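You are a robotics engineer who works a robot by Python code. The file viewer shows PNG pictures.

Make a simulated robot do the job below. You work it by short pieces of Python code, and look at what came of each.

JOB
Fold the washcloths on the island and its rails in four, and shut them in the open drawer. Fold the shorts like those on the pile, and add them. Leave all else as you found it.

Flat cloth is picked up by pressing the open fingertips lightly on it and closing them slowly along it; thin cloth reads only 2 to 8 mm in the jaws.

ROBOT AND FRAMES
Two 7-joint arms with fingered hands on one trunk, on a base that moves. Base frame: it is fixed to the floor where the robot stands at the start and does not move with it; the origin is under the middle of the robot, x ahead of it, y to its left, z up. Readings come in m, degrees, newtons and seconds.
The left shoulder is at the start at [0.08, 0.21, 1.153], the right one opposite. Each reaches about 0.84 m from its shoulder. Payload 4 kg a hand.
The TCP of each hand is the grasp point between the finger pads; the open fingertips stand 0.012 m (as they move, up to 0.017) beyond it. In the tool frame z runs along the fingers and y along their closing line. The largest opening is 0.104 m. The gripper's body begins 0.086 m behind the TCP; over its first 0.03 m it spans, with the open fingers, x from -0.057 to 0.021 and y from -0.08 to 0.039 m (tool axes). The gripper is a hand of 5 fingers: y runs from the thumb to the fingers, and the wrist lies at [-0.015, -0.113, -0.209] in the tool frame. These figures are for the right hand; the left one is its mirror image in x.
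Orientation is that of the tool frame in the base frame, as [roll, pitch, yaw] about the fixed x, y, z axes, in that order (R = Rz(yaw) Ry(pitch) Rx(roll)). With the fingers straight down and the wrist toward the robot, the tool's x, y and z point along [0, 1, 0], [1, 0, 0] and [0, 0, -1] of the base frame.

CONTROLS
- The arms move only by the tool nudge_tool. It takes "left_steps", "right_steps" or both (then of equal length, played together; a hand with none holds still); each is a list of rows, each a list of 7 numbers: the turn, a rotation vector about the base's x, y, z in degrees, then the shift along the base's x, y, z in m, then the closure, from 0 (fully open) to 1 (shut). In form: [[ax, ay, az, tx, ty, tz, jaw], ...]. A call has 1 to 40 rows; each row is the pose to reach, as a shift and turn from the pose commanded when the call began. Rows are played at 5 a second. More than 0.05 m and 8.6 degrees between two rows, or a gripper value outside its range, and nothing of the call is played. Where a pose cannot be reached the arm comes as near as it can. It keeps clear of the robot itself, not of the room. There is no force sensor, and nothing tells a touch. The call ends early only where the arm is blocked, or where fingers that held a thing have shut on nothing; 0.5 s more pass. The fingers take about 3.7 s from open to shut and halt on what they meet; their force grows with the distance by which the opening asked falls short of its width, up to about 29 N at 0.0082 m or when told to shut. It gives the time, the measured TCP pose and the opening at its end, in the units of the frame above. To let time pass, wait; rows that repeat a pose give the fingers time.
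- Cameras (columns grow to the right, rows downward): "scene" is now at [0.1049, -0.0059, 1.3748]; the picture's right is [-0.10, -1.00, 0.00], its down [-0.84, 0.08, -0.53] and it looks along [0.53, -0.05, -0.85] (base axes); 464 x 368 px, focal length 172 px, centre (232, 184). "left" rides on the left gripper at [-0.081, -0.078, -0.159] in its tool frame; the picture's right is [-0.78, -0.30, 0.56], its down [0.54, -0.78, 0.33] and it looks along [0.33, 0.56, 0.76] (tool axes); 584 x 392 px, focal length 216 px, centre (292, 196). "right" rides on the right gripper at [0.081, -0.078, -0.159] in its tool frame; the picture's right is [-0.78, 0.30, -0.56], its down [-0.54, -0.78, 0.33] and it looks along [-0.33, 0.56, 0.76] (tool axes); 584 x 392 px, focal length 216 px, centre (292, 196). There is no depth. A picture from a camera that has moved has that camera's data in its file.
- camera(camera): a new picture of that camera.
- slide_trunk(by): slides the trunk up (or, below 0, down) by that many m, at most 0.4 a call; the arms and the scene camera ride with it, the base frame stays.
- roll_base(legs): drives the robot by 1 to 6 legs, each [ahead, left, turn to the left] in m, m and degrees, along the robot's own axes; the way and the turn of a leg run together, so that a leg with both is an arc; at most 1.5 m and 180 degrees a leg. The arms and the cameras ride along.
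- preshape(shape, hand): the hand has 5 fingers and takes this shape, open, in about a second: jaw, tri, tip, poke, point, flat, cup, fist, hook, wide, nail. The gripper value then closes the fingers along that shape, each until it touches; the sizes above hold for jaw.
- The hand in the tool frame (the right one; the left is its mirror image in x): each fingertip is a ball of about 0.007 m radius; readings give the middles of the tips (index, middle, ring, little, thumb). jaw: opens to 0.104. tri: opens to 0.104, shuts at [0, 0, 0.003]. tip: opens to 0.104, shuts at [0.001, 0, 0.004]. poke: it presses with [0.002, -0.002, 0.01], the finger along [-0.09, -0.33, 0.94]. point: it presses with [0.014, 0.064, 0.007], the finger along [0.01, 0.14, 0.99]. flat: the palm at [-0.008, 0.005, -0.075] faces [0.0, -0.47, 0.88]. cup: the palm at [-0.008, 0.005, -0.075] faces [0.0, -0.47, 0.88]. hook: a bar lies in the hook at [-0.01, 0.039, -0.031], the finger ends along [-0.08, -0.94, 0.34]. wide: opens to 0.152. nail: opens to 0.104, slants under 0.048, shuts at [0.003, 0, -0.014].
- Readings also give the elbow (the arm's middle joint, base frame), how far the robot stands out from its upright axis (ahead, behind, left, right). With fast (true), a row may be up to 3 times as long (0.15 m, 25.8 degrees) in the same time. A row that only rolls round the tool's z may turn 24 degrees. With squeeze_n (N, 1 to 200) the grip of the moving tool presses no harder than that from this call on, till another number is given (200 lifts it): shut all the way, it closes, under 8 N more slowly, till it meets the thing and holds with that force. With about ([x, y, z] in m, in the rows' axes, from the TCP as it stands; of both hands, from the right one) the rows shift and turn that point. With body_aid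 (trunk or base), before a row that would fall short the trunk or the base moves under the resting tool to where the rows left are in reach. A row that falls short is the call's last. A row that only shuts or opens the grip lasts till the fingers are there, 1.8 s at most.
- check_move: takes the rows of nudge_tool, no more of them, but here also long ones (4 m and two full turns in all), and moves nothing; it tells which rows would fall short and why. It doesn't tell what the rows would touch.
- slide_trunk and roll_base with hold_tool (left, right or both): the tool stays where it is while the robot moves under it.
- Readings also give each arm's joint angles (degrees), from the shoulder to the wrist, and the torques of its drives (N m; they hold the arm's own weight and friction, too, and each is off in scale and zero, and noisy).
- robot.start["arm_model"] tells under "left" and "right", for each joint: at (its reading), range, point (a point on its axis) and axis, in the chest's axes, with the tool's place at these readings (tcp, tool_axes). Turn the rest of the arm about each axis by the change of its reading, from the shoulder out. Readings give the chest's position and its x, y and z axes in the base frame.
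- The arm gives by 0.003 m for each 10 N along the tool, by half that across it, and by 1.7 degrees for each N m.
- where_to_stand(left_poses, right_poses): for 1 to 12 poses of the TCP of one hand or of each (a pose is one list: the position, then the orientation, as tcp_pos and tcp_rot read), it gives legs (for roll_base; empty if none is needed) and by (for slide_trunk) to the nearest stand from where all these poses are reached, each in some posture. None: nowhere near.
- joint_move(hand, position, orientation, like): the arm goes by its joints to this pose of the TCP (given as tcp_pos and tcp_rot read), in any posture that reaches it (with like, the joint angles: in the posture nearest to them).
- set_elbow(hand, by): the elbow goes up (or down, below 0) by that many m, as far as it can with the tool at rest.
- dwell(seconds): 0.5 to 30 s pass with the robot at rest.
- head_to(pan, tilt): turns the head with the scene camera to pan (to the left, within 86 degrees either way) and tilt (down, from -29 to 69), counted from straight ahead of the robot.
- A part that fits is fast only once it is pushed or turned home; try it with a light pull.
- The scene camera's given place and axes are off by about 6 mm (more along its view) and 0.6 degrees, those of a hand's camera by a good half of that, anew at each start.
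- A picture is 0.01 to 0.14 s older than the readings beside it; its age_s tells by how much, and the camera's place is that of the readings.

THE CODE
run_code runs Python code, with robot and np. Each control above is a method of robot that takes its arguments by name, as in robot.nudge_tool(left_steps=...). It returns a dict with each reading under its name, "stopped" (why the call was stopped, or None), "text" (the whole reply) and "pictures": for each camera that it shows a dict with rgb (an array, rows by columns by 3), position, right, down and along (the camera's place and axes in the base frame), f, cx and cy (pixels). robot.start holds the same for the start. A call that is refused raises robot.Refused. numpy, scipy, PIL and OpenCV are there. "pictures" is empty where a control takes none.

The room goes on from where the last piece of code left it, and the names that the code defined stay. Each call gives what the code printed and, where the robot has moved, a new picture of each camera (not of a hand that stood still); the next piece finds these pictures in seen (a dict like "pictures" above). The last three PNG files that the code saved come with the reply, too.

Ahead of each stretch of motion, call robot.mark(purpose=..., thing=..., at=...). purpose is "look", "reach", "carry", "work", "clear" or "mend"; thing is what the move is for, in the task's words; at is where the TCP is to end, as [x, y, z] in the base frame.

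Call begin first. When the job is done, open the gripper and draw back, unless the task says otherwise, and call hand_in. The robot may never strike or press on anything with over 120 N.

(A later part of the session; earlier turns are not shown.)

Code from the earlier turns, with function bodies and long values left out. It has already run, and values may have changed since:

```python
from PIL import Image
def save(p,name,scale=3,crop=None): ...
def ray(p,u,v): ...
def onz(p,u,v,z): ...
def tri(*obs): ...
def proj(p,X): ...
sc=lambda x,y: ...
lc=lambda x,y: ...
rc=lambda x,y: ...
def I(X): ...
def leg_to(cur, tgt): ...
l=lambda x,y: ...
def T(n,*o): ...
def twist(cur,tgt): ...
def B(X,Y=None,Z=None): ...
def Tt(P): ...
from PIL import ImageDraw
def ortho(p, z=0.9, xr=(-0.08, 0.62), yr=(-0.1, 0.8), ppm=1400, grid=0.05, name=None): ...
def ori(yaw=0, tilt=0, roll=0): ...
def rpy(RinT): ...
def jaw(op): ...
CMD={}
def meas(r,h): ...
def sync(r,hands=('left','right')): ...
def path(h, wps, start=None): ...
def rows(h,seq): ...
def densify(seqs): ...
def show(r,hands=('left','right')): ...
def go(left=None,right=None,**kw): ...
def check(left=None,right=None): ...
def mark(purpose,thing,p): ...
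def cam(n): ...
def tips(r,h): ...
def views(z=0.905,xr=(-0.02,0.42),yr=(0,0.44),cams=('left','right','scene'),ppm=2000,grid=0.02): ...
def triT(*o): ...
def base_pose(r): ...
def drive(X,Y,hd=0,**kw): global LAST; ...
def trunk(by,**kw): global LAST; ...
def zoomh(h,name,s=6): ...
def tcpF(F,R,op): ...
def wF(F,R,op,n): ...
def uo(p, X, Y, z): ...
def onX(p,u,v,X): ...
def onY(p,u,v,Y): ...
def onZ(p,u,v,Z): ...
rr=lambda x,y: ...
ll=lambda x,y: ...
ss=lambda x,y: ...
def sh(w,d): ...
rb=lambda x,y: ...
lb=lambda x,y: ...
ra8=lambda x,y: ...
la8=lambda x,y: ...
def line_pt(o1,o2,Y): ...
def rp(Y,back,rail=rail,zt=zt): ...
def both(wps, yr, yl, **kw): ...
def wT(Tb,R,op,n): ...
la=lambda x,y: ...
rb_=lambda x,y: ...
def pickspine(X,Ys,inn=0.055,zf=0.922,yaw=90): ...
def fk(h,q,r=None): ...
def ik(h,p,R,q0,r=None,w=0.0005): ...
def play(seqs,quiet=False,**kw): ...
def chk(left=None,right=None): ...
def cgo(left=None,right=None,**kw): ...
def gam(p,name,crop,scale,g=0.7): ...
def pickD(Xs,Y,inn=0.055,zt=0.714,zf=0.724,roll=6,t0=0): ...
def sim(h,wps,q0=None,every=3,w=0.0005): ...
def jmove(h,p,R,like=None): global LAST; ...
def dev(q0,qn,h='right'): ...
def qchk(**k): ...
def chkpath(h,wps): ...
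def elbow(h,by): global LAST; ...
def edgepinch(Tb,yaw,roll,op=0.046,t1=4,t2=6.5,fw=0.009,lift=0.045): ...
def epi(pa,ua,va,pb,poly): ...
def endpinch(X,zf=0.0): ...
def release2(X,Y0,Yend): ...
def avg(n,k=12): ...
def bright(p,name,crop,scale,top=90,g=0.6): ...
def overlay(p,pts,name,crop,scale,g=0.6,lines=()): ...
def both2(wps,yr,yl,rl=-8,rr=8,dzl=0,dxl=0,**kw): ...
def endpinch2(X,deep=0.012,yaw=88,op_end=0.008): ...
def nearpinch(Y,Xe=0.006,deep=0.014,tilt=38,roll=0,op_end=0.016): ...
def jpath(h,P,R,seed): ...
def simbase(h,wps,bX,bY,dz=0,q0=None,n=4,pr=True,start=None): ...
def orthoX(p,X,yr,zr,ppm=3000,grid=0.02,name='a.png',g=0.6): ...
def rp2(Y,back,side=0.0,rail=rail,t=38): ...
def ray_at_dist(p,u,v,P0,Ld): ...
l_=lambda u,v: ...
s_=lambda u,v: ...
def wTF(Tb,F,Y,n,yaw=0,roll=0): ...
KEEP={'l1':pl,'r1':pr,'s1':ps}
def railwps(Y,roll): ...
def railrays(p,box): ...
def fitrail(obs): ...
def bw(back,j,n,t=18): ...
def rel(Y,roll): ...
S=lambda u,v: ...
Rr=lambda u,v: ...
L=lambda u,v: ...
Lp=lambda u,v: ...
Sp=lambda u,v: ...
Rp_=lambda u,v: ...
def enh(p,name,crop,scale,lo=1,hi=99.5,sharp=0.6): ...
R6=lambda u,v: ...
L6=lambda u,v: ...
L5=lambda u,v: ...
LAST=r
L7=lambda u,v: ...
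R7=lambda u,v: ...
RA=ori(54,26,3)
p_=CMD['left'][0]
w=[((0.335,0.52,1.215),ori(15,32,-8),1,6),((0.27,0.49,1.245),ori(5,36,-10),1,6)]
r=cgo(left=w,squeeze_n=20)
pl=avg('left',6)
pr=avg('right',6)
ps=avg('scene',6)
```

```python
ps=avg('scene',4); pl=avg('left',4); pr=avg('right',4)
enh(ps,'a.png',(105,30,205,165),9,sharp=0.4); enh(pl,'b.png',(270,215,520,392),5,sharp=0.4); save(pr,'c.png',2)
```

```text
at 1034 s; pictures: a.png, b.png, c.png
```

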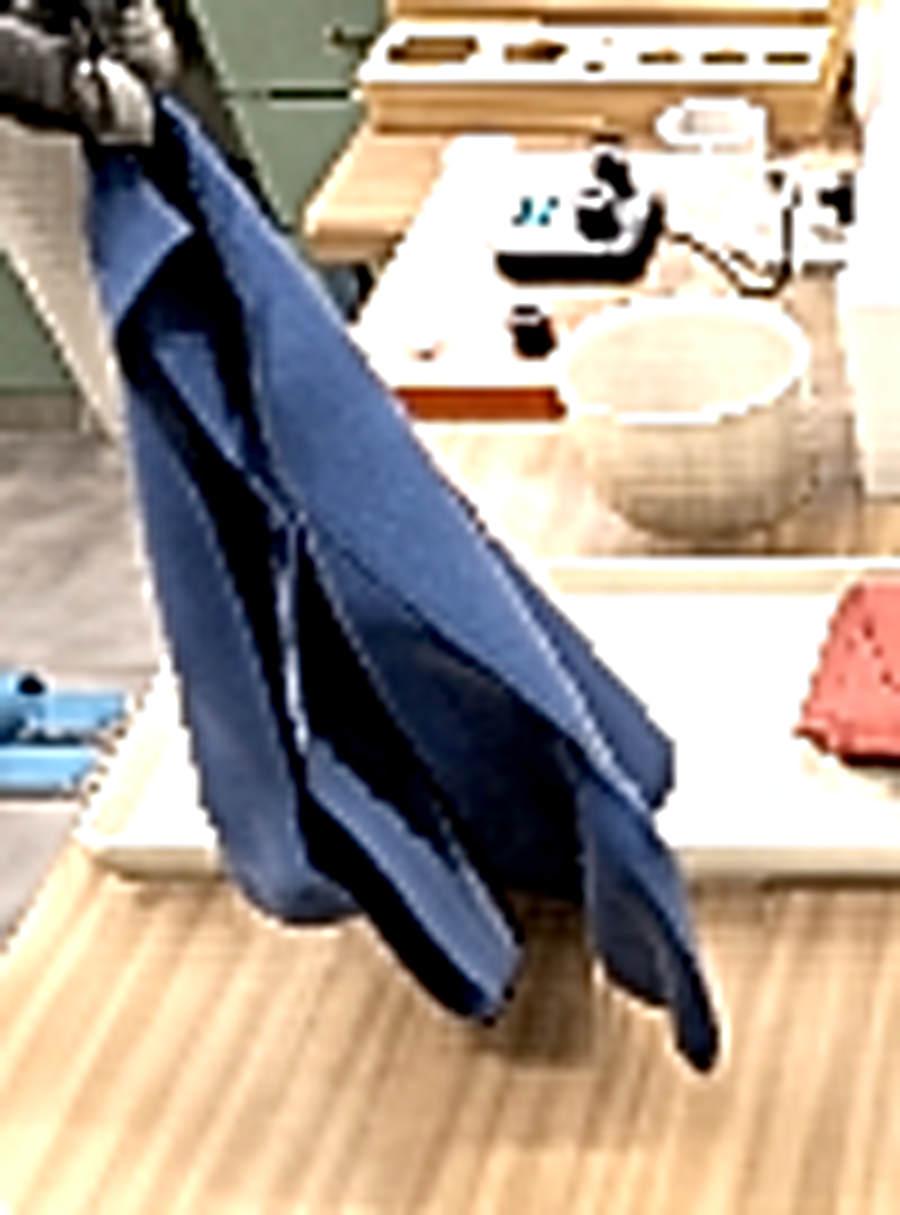

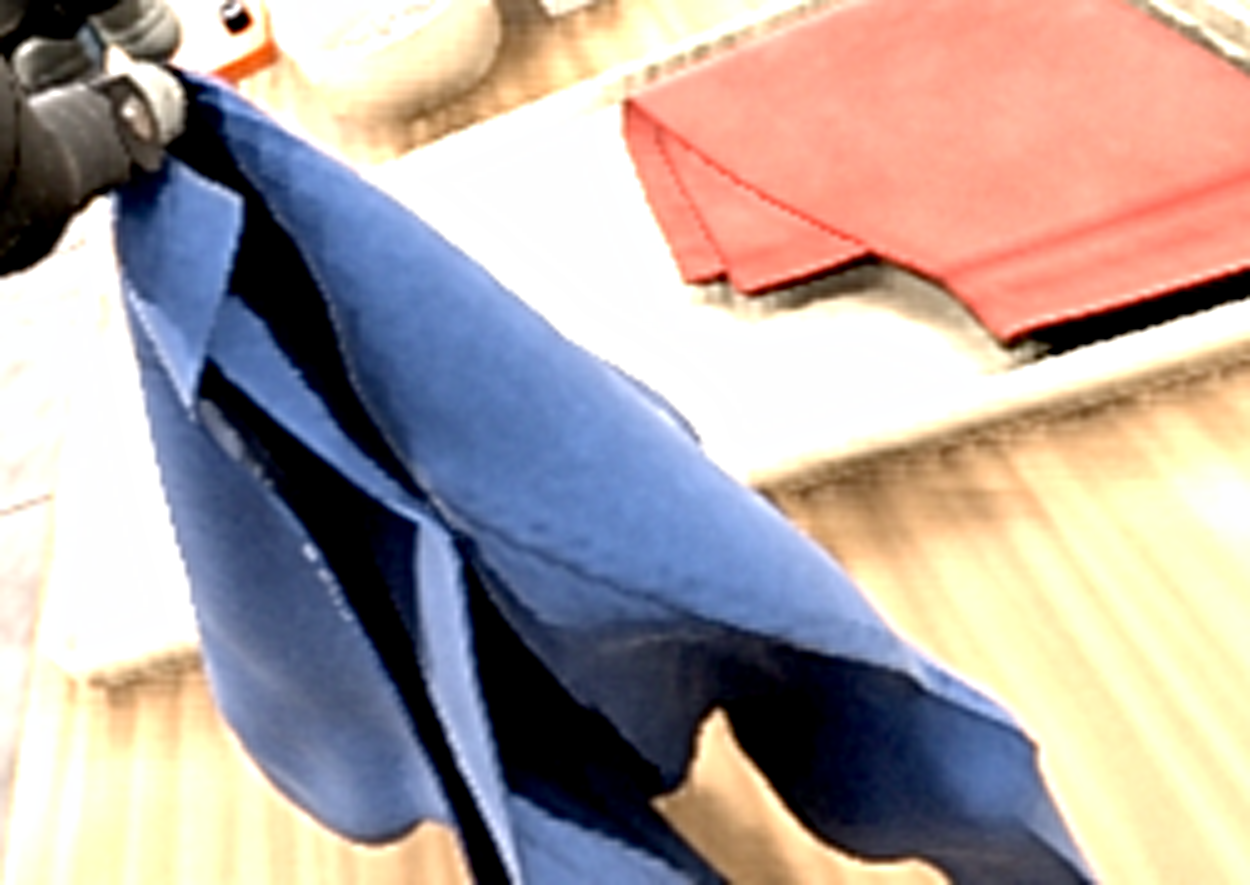

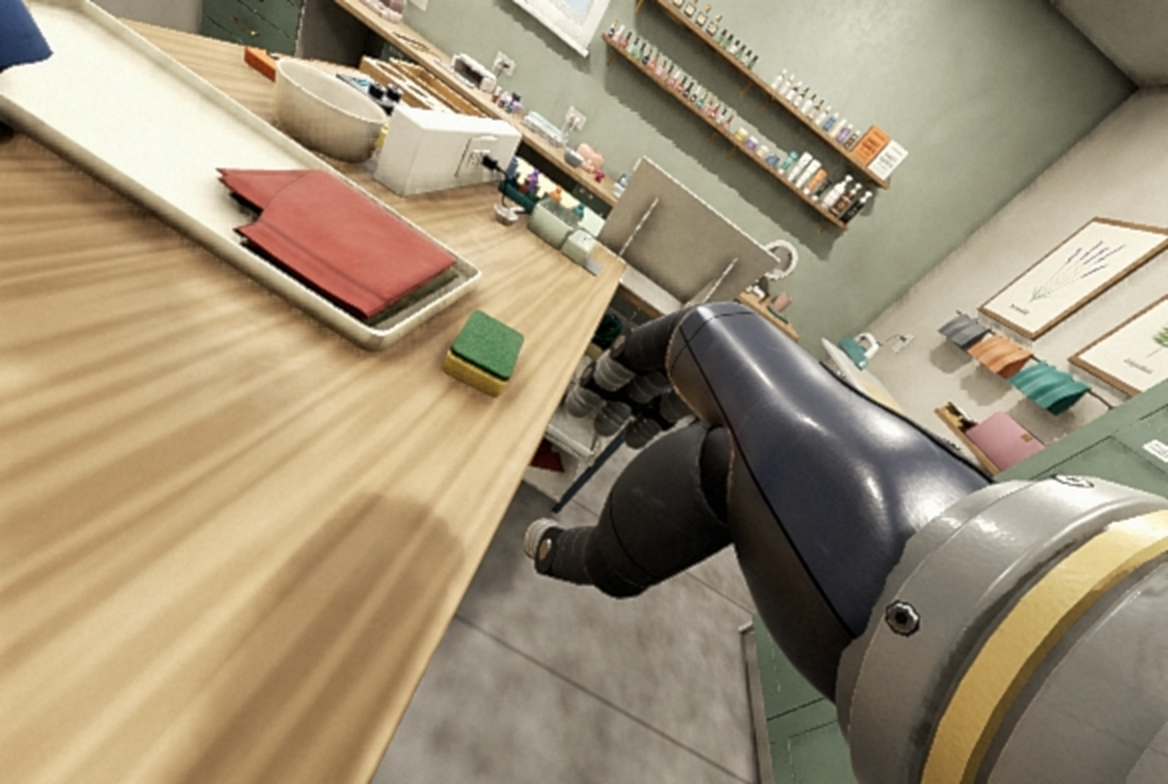

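```python
mark('reach','shorts',(0.2,0.35,1.0))
r=drive(-0.37,0.41,hold_tool='left'); show(r); print(tips(r,'left').round(4))
ps=avg('scene',4); pl=avg('left',4); pr=avg('right',4)
enh(ps,'a.png',(160,20,270,160),9,sharp=0.4); enh(pl,'b.png',(270,215,520,392),5,sharp=0.4); gam(pr,'c.png',(0,0,300,250),4,0.6)
```

```text
base [-0.37   0.411 -0.2  ] None
left T [0.2699 0.4912 1.2451] err mm [0. 0. 0.] rot err [0. 0. 0.] open 0.0018 q [  6.  75. -29.  91.   9. -88.  34.] elbow [-0.01  0.66  1.08]
right T [0.1531 0.1705 1.0602] err mm [0. 0. 0.] rot err [0. 0. 0.] open 0.049 q [ 64.  53. -53. 117.  50. -74.  19.] elbow [-0.2  -0.02  0.99]
[[0.2793 0.4843 1.2483]
 [0.2747 0.5011 1.2445]
 [0.2288 0.523  1.2918]
 [0.2249 0.5358 1.2923]
 [0.2679 0.489  1.2413]]
at 1039 s; pictures: scene, right, a.png, b.png, c.png
```

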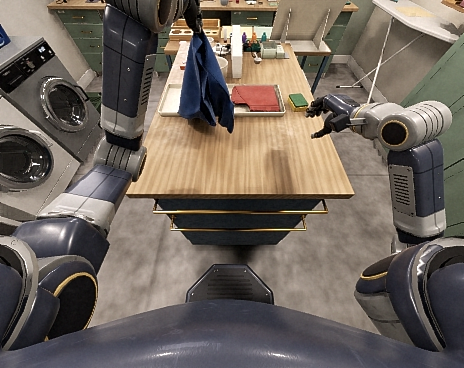

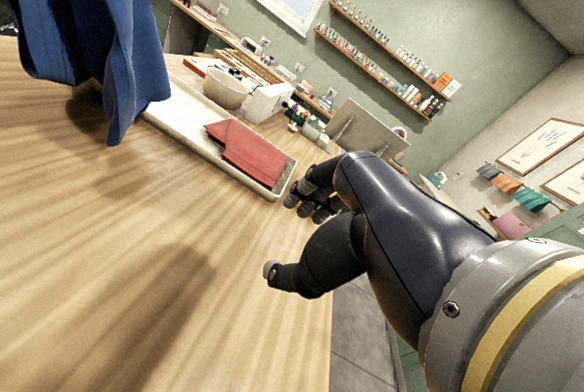

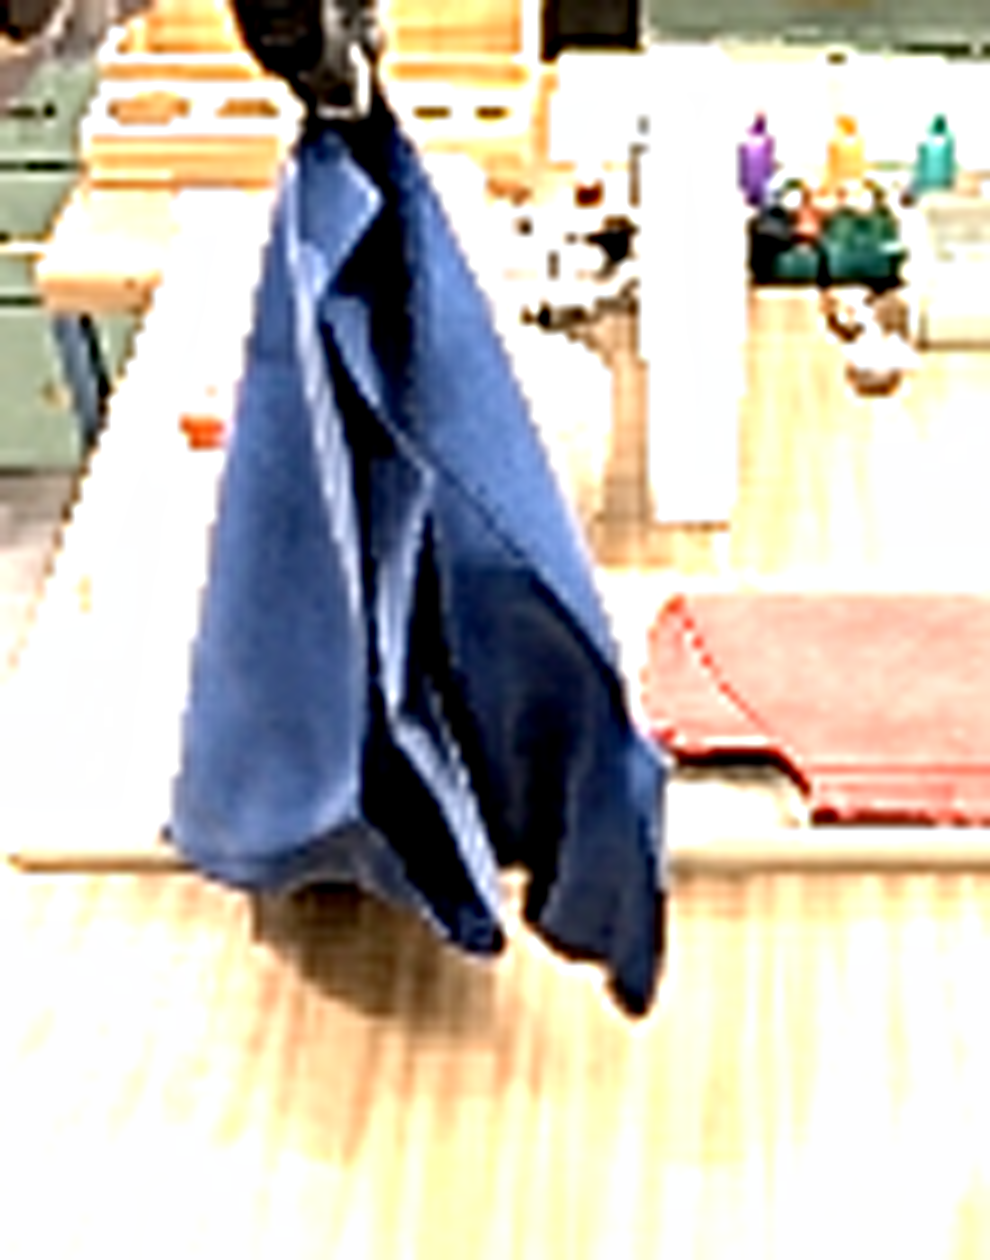

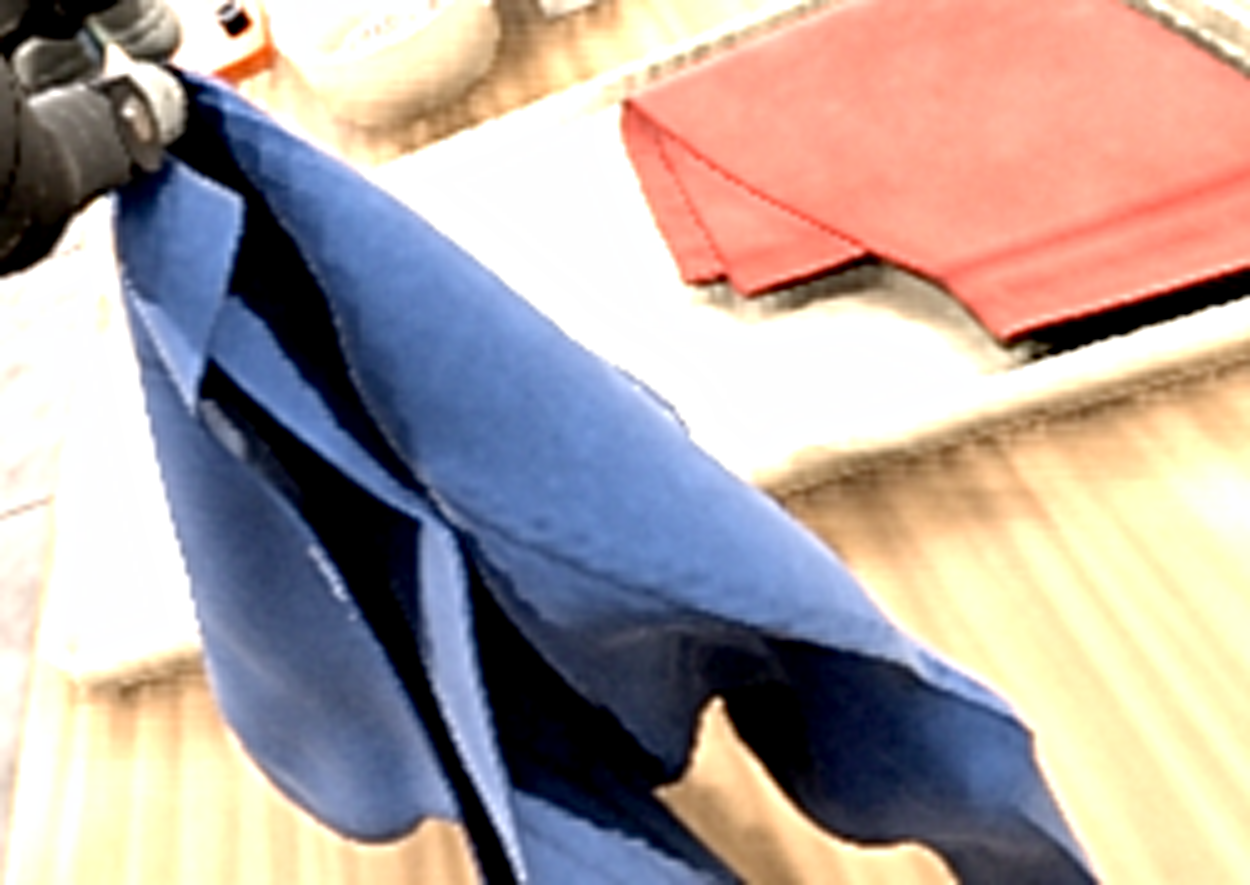

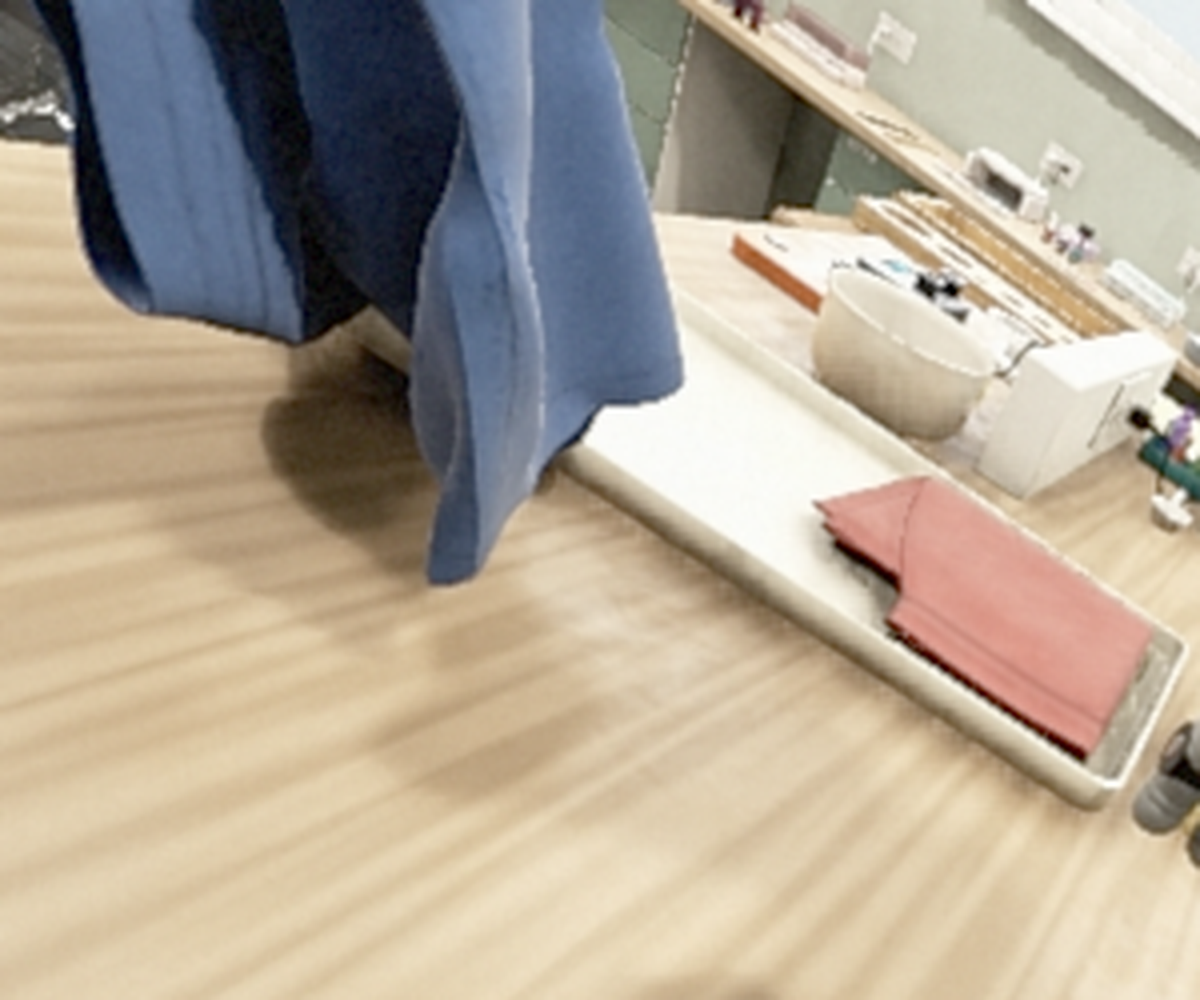

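```python
ps=avg('scene',16); pr=avg('right',16); pl=avg('left',16)
enh(ps,'a.png',(150,20,290,160),7)
enh(pr,'b.png',(0,0,240,200),5)
gam(pl,'c.png',(0,0,584,392),2,0.7)
```

```text
at 1039 s; pictures: a.png, b.png, c.png
```

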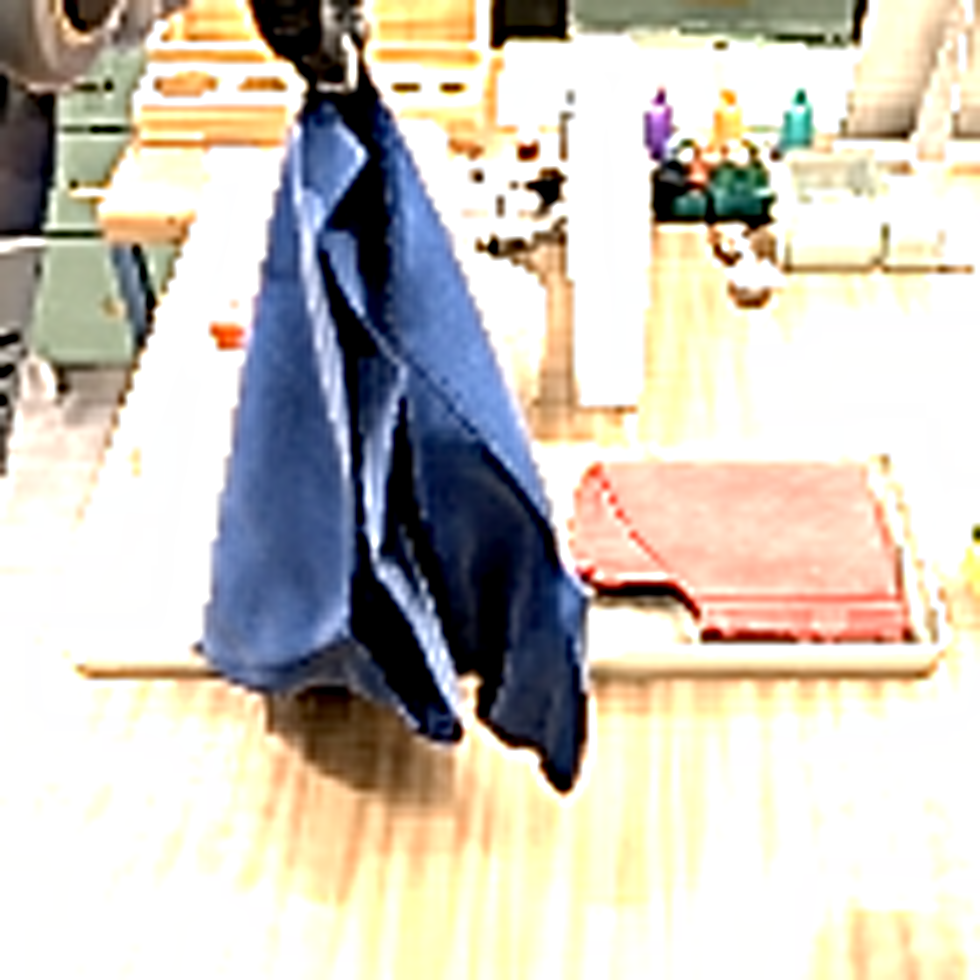

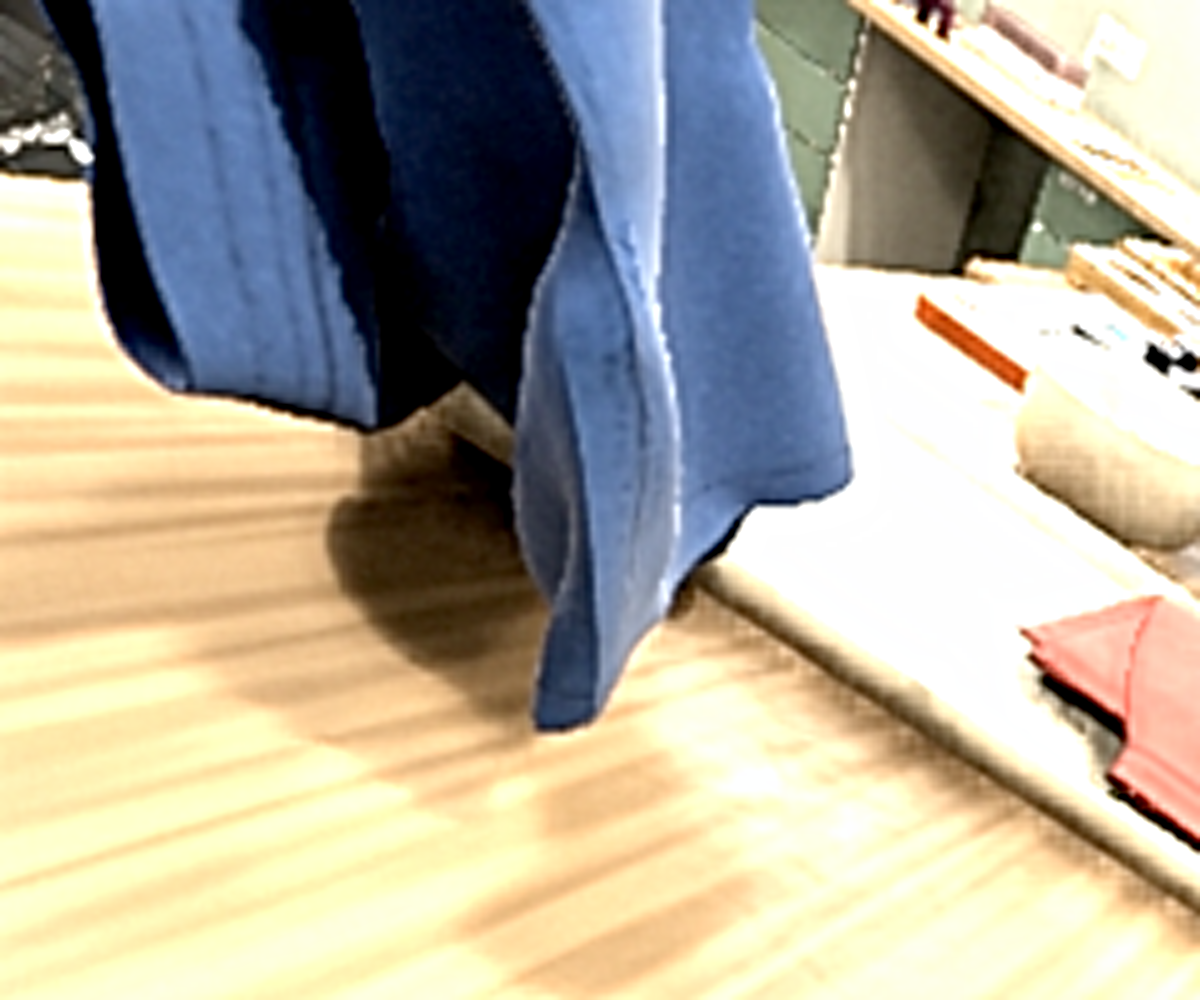

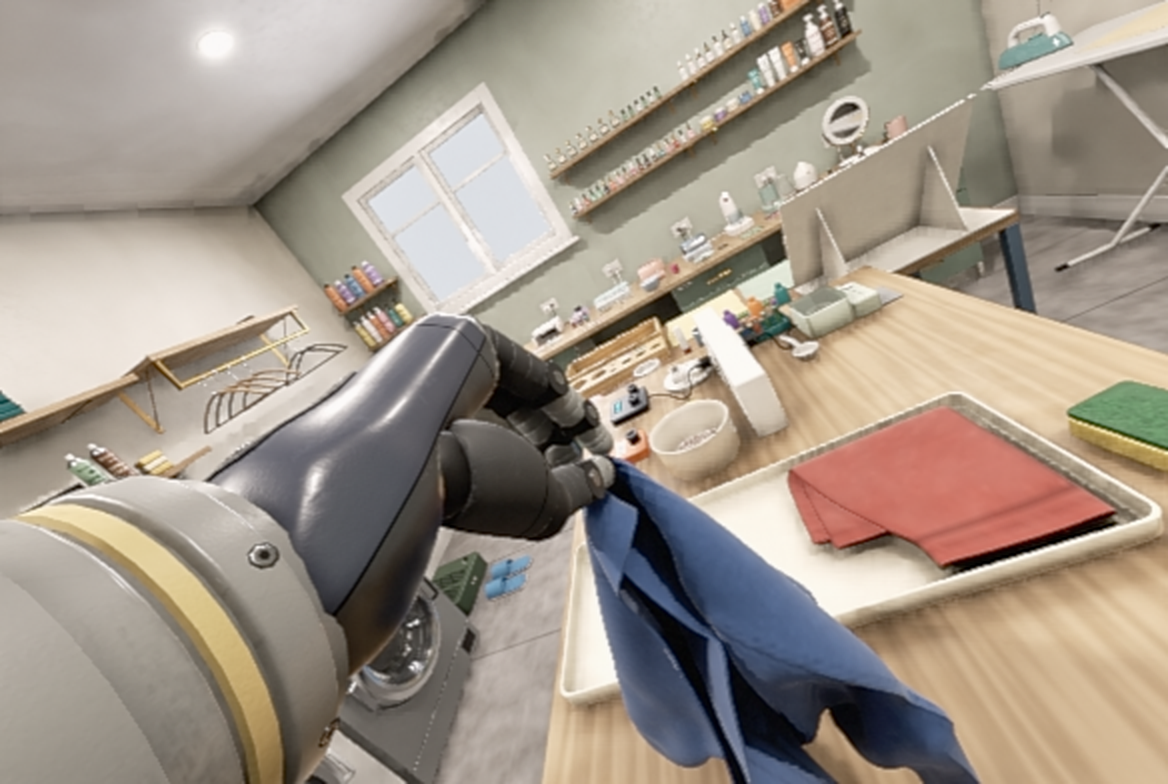

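```python
print(list(KEEP.keys()))
enh(pl,'a.png',(270,210,510,392),5)
gam(ps,'b.png',(160,20,260,145),8,0.5)
gam(pr,'c.png',(0,0,584,392),2,0.6)
```

```text
['l1', 'r1', 's1', 'l2', 'r2', 's2', 'l3', 'r3', 'l4', 'l5', 'r5', 's5', 'l6', 'r6', 's6', 'l7', 'r7']
at 1039 s; pictures: a.png, b.png, c.png
```

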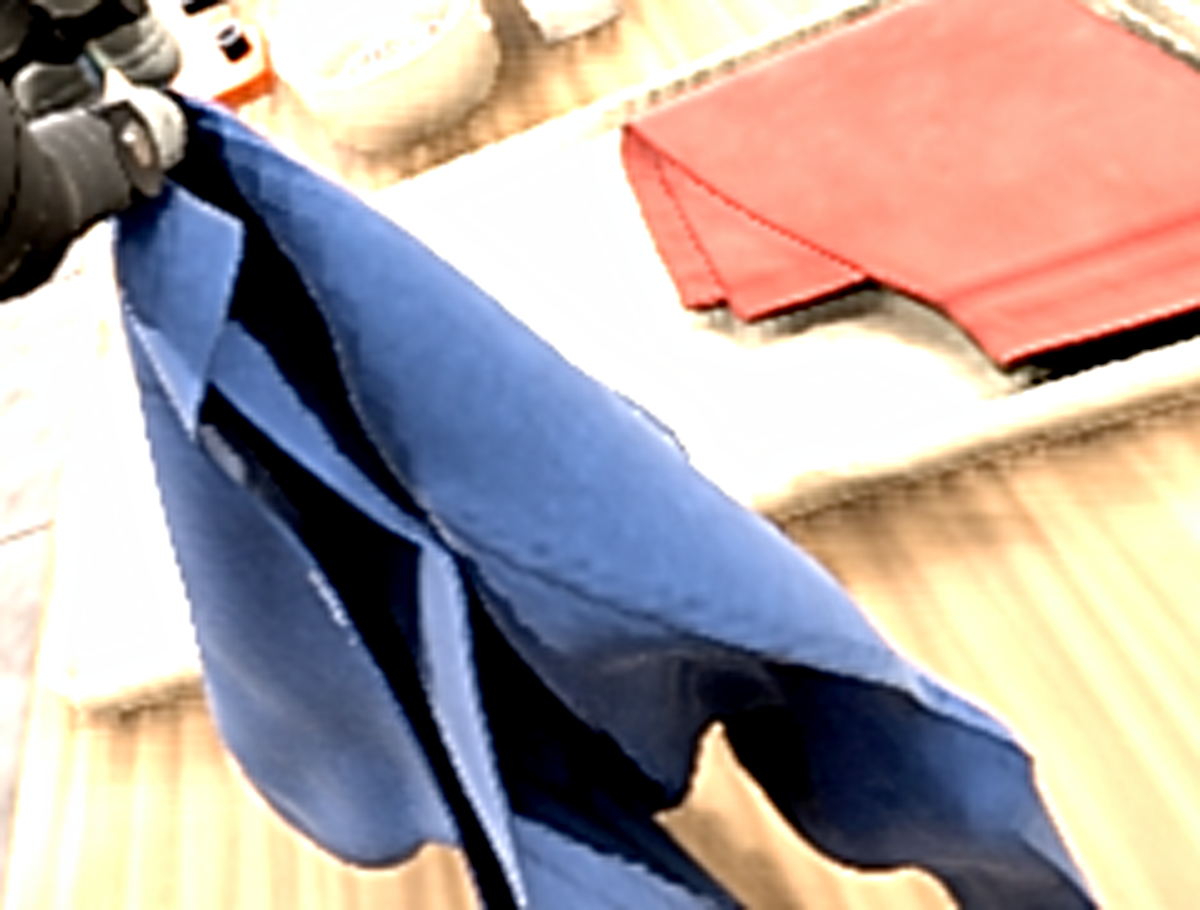

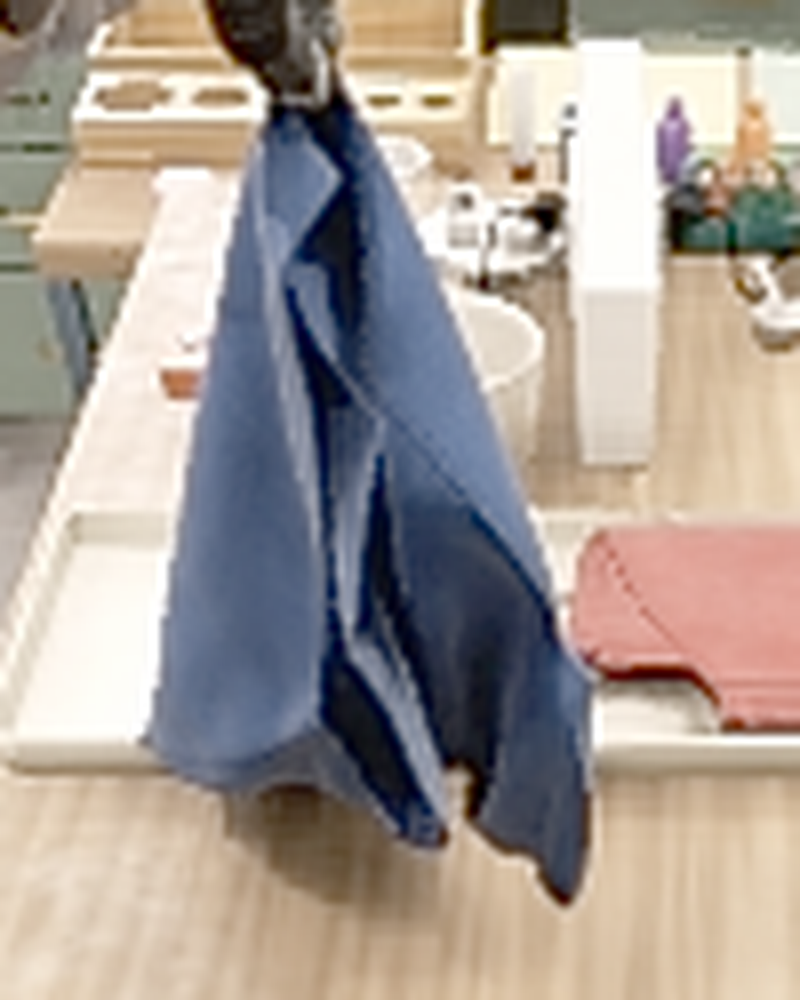

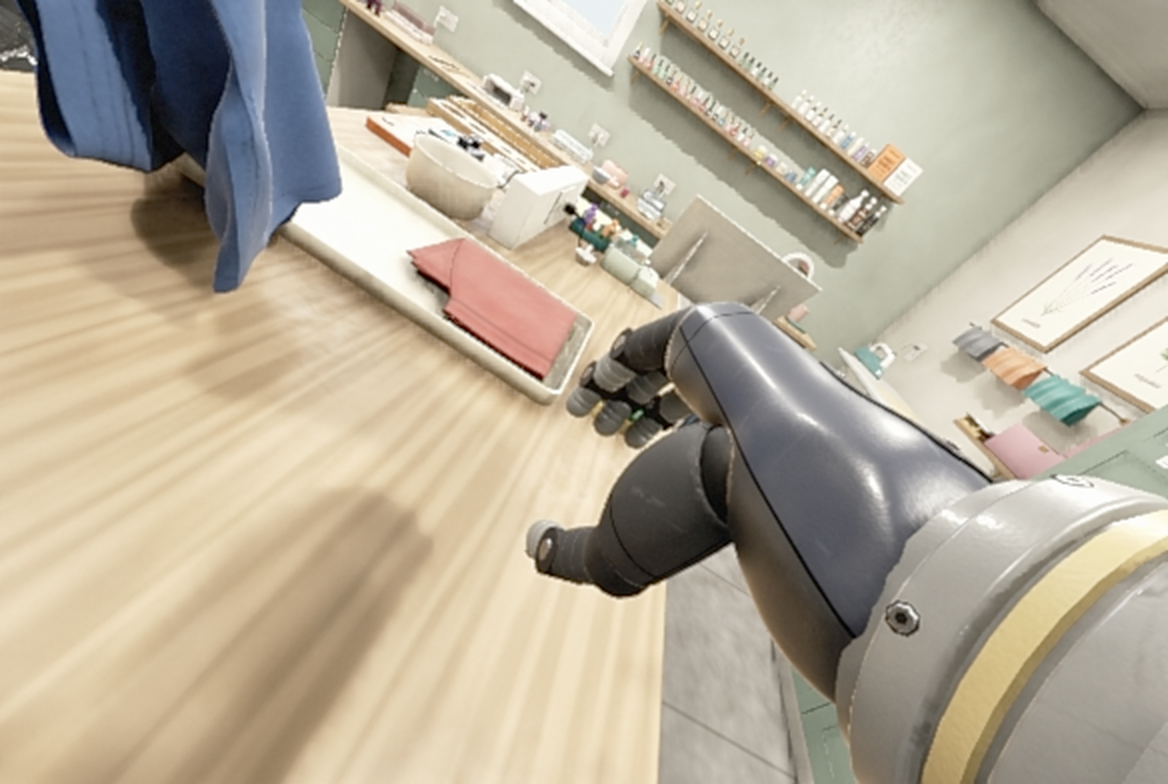

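```python
KEEP['s8'],KEEP['r8'],KEEP['l8']=ps,pr,pl
P0=tips(LAST,'left'); print(P0.round(3))
print('A',triT((ps,202.5,42.5),(pl,318,255)))
print('mid',triT((ps,208.1,73.1),(pl,355,317)))
print('C s-l',triT((ps,233.75,105),(pl,476,363)))
x=triT((ps,233.75,105),(pl,476,363))[0]; print(proj(pr,B(x)))
print('low',triT((ps,230.6,132.5),(pr,112,145)))
x=triT((ps,230.6,132.5),(pr,112,145))[0]; print(proj(pl,B(x)))
print('B',triT((ps,215,125),(pr,75,85)),triT((ps,215,125),(pr,37,78)))
print('lobe',triT((ps,178,112.5),(pl,316,362)))
print('r corner',epi(pr,170,96,pl,[(380,350),(406,372),(413,355),(440,380),(460,385)]),epi(pr,170,96,ps,[(214,115),(220,116),(221,122),(228,128)]))
for nm,p in (('s',ps),('l',pl),('r',pr)): print(nm,Tt(p['position']).round(3))
# draw epipolar rays of right-cam points in scene and left
def rayimg(pa,pts,pb,crop,scale,name,g=0.55):
    im=255*(np.asarray(pb['rgb']).astype(float)/255)**g
    im=Image.fromarray(im.astype('uint8')).crop(crop); im=im.resize((int(im.width*scale),int(im.height*scale)),Image.LANCZOS); dr=ImageDraw.Draw(im)
    cols=['red','lime','yellow','magenta','cyan','orange','white']
    for k,(u,v) in enumerate(pts):
        d=np.array(pa['along'])+(u-pa['cx'])/pa['f']*np.array(pa['right'])+(v-pa['cy'])/pa['f']*np.array(pa['down']); d/=np.linalg.norm(d)
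        L=[tuple((proj(pb,np.array(pa['position'])+t*d)-crop[:2])*scale) for t in np.linspace(0.15,0.8,40)]
        dr.line(L,fill=cols[k],width=1)
    im.save(name)
pts=[(170,96),(112,145),(75,85),(37,78),(127,49),(150,101)]
rayimg(pr,pts,ps,(160,20,260,145),8,'a.png')
rayimg(pr,pts,pl,(270,210,510,392),5,'b.png')
```

```text
[[0.279 0.484 1.248]
 [0.275 0.501 1.244]
 [0.229 0.523 1.292]
 [0.225 0.536 1.292]
 [0.268 0.489 1.241]]
A (array([0.272, 0.485, 1.216]), [0.0016, 0.0016])
mid (array([0.247, 0.477, 1.156]), [0.0003, 0.0003])
C s-l (array([0.238, 0.404, 1.066]), [0.0018, 0.0018])
[131.8314  68.4031]
low (array([0.24 , 0.417, 0.953]), [0.0, 0.0])
[484.6507 420.8302]
B (array([0.236, 0.471, 0.999]), [0.0064, 0.0064]) (array([0.201, 0.467, 1.016]), [0.0018, 0.0018])
lobe (array([0.331, 0.619, 0.97 ]), [0.0043, 0.0043])
r corner (array([0.258, 0.402, 1.038]), 0.0284) (array([0.354, 0.451, 0.975]), 0.0298)
s [-0.263  0.41   1.398]
l [0.112 0.425 1.336]
r [0.006 0.21  1.181]
at 1039 s; pictures: a.png, b.png
```

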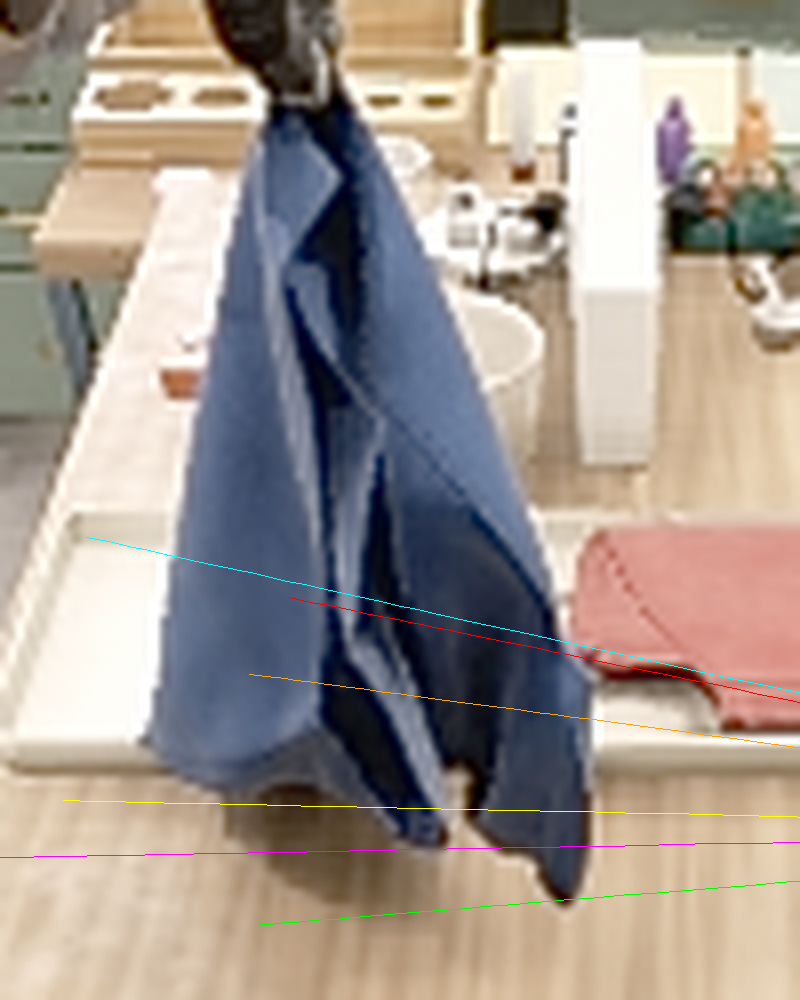

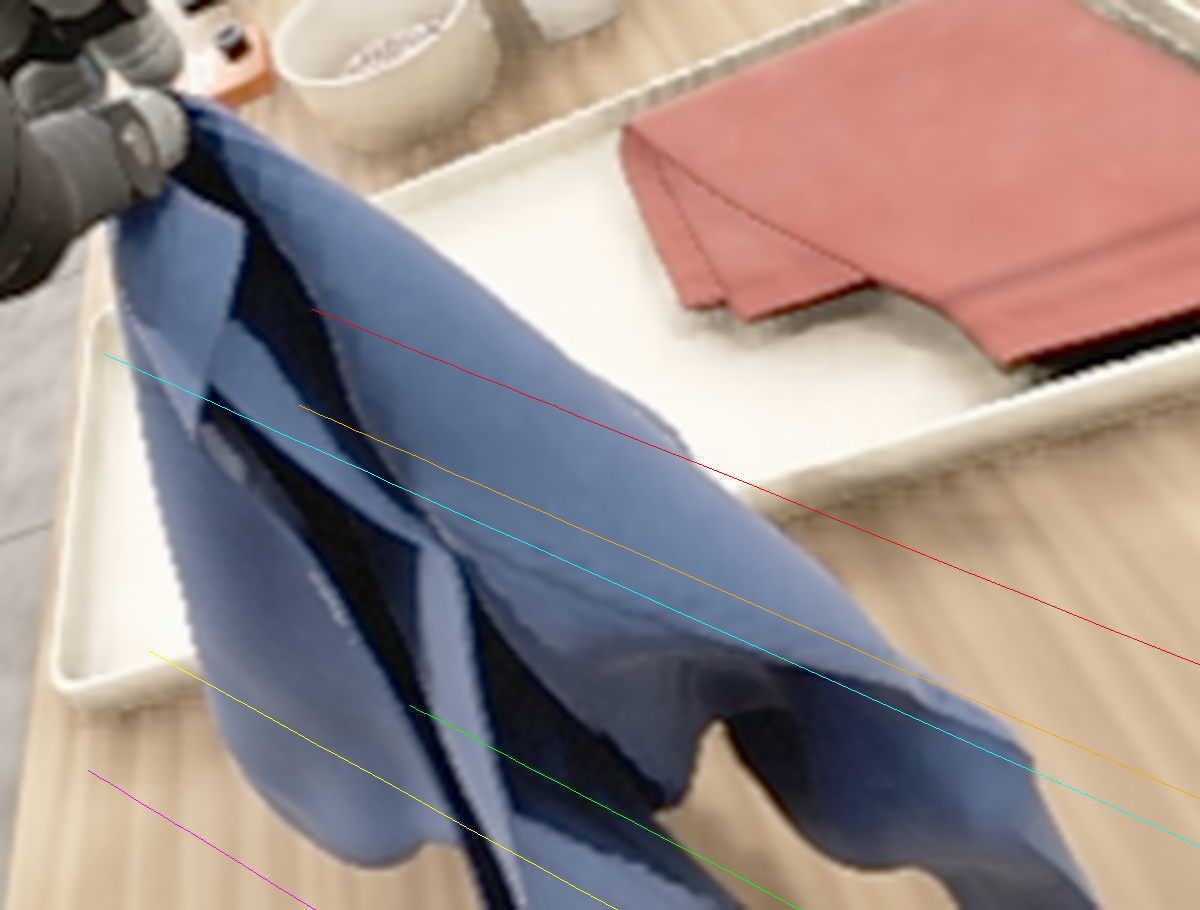

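```python
print(triT((pr,170,96),(pl,408,301)))
L=[((0.255,0.45,1.37),ori(18,38,-10),None,12)]
R=[((0.185,0.275,1.10),ori(-35,0,72),jaw(0.05),12)]
sim('left',L,every=4); sim('right',R,every=3); print(chk(L,R))
```

```text
(array([0.362, 0.435, 1.002]), [0.0008, 0.0008])
[0.27 0.48 1.28] [  3.  81. -30.  87.   5. -92.  38.] 0.0 elb [0.   0.64 1.11] wr [0.05 0.5  1.37]
[0.26 0.46 1.34] [ -3.  93. -31.  77.   2. -97.  40.] 0.0 elb [0.01 0.61 1.17] wr [0.04 0.46 1.43]
[0.26 0.45 1.37] [ -7.  99. -33.  70.  -1. -99.  42.] 0.0 elb [0.01 0.59 1.21] wr [0.04 0.43 1.46]
[0.16 0.19 1.07] [ 62.  48. -50. 117.  49. -72.  32.] 0.0 elb [-0.2   0.    0.96] wr [-0.03  0.1   1.19]
[0.17 0.22 1.08] [ 56.  43. -48. 118.  43. -70.  49.] 0.0 elb [-0.19  0.03  0.95] wr [-0.02  0.12  1.18]
[0.18 0.26 1.09] [ 48.  39. -46. 119.  34. -67.  68.] 0.0 elb [-0.18  0.06  0.93] wr [-0.02  0.15  1.17]
[0.18 0.28 1.1 ] [ 42.  32. -43. 120.  27. -64.  83.] 0.0 elb [-0.19  0.09  0.91] wr [-0.02  0.17  1.15]
True
at 1039 s; pictures: scene
```

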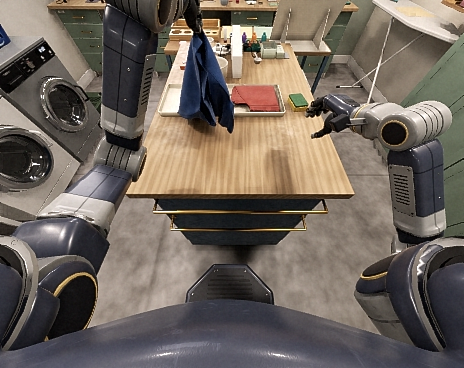

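```python
mark('reach','shorts',(0.24,0.37,1.09))
r=go(left=L,right=R); show(r)
r=robot.head_to(pan=0,tilt=40); LAST=r
ps=avg('scene',12); pr=avg('right',12); pl=avg('left',12)
gam(ps,'a.png',(150,30,330,220),5,0.55)
gam(pr,'b.png',(0,0,400,330),3,0.55)
gam(pl,'c.png',(200,150,584,392),3,0.55)
```

```text
left T [0.2553 0.4507 1.37  ] err mm [0.3 0.7 0. ] rot err [-0.1 -0.3 -0.2] open 0.0015 q [ -8.  99. -32.  71.  -2. -99.  41.] elbow [0.01 0.59 1.21]
right T [0.1846 0.2752 1.1005] err mm [-0.4  0.2  0.5] rot err [-0.1 -0.1  0.2] open 0.049 q [ 42.  31. -42. 120.  27. -64.  82.] elbow [-0.19  0.1   0.91]
left T [0.2553 0.4507 1.37  ] err mm [0.3 0.7 0. ] rot err [-0.1 -0.3 -0.2] open 0.0015 q [ -8.  99. -32.  71.  -2. -99.  41.] elbow [0.01 0.59 1.21]
right T [0.1846 0.2752 1.1005] err mm [-0.4  0.2  0.5] rot err [-0.1 -0.1  0.2] open 0.049 q [ 42.  31. -42. 120.  27. -64.  82.] elbow [-0.19  0.1   0.91]
at 1047 s; pictures: scene, right, left, a.png, b.png, c.png
```

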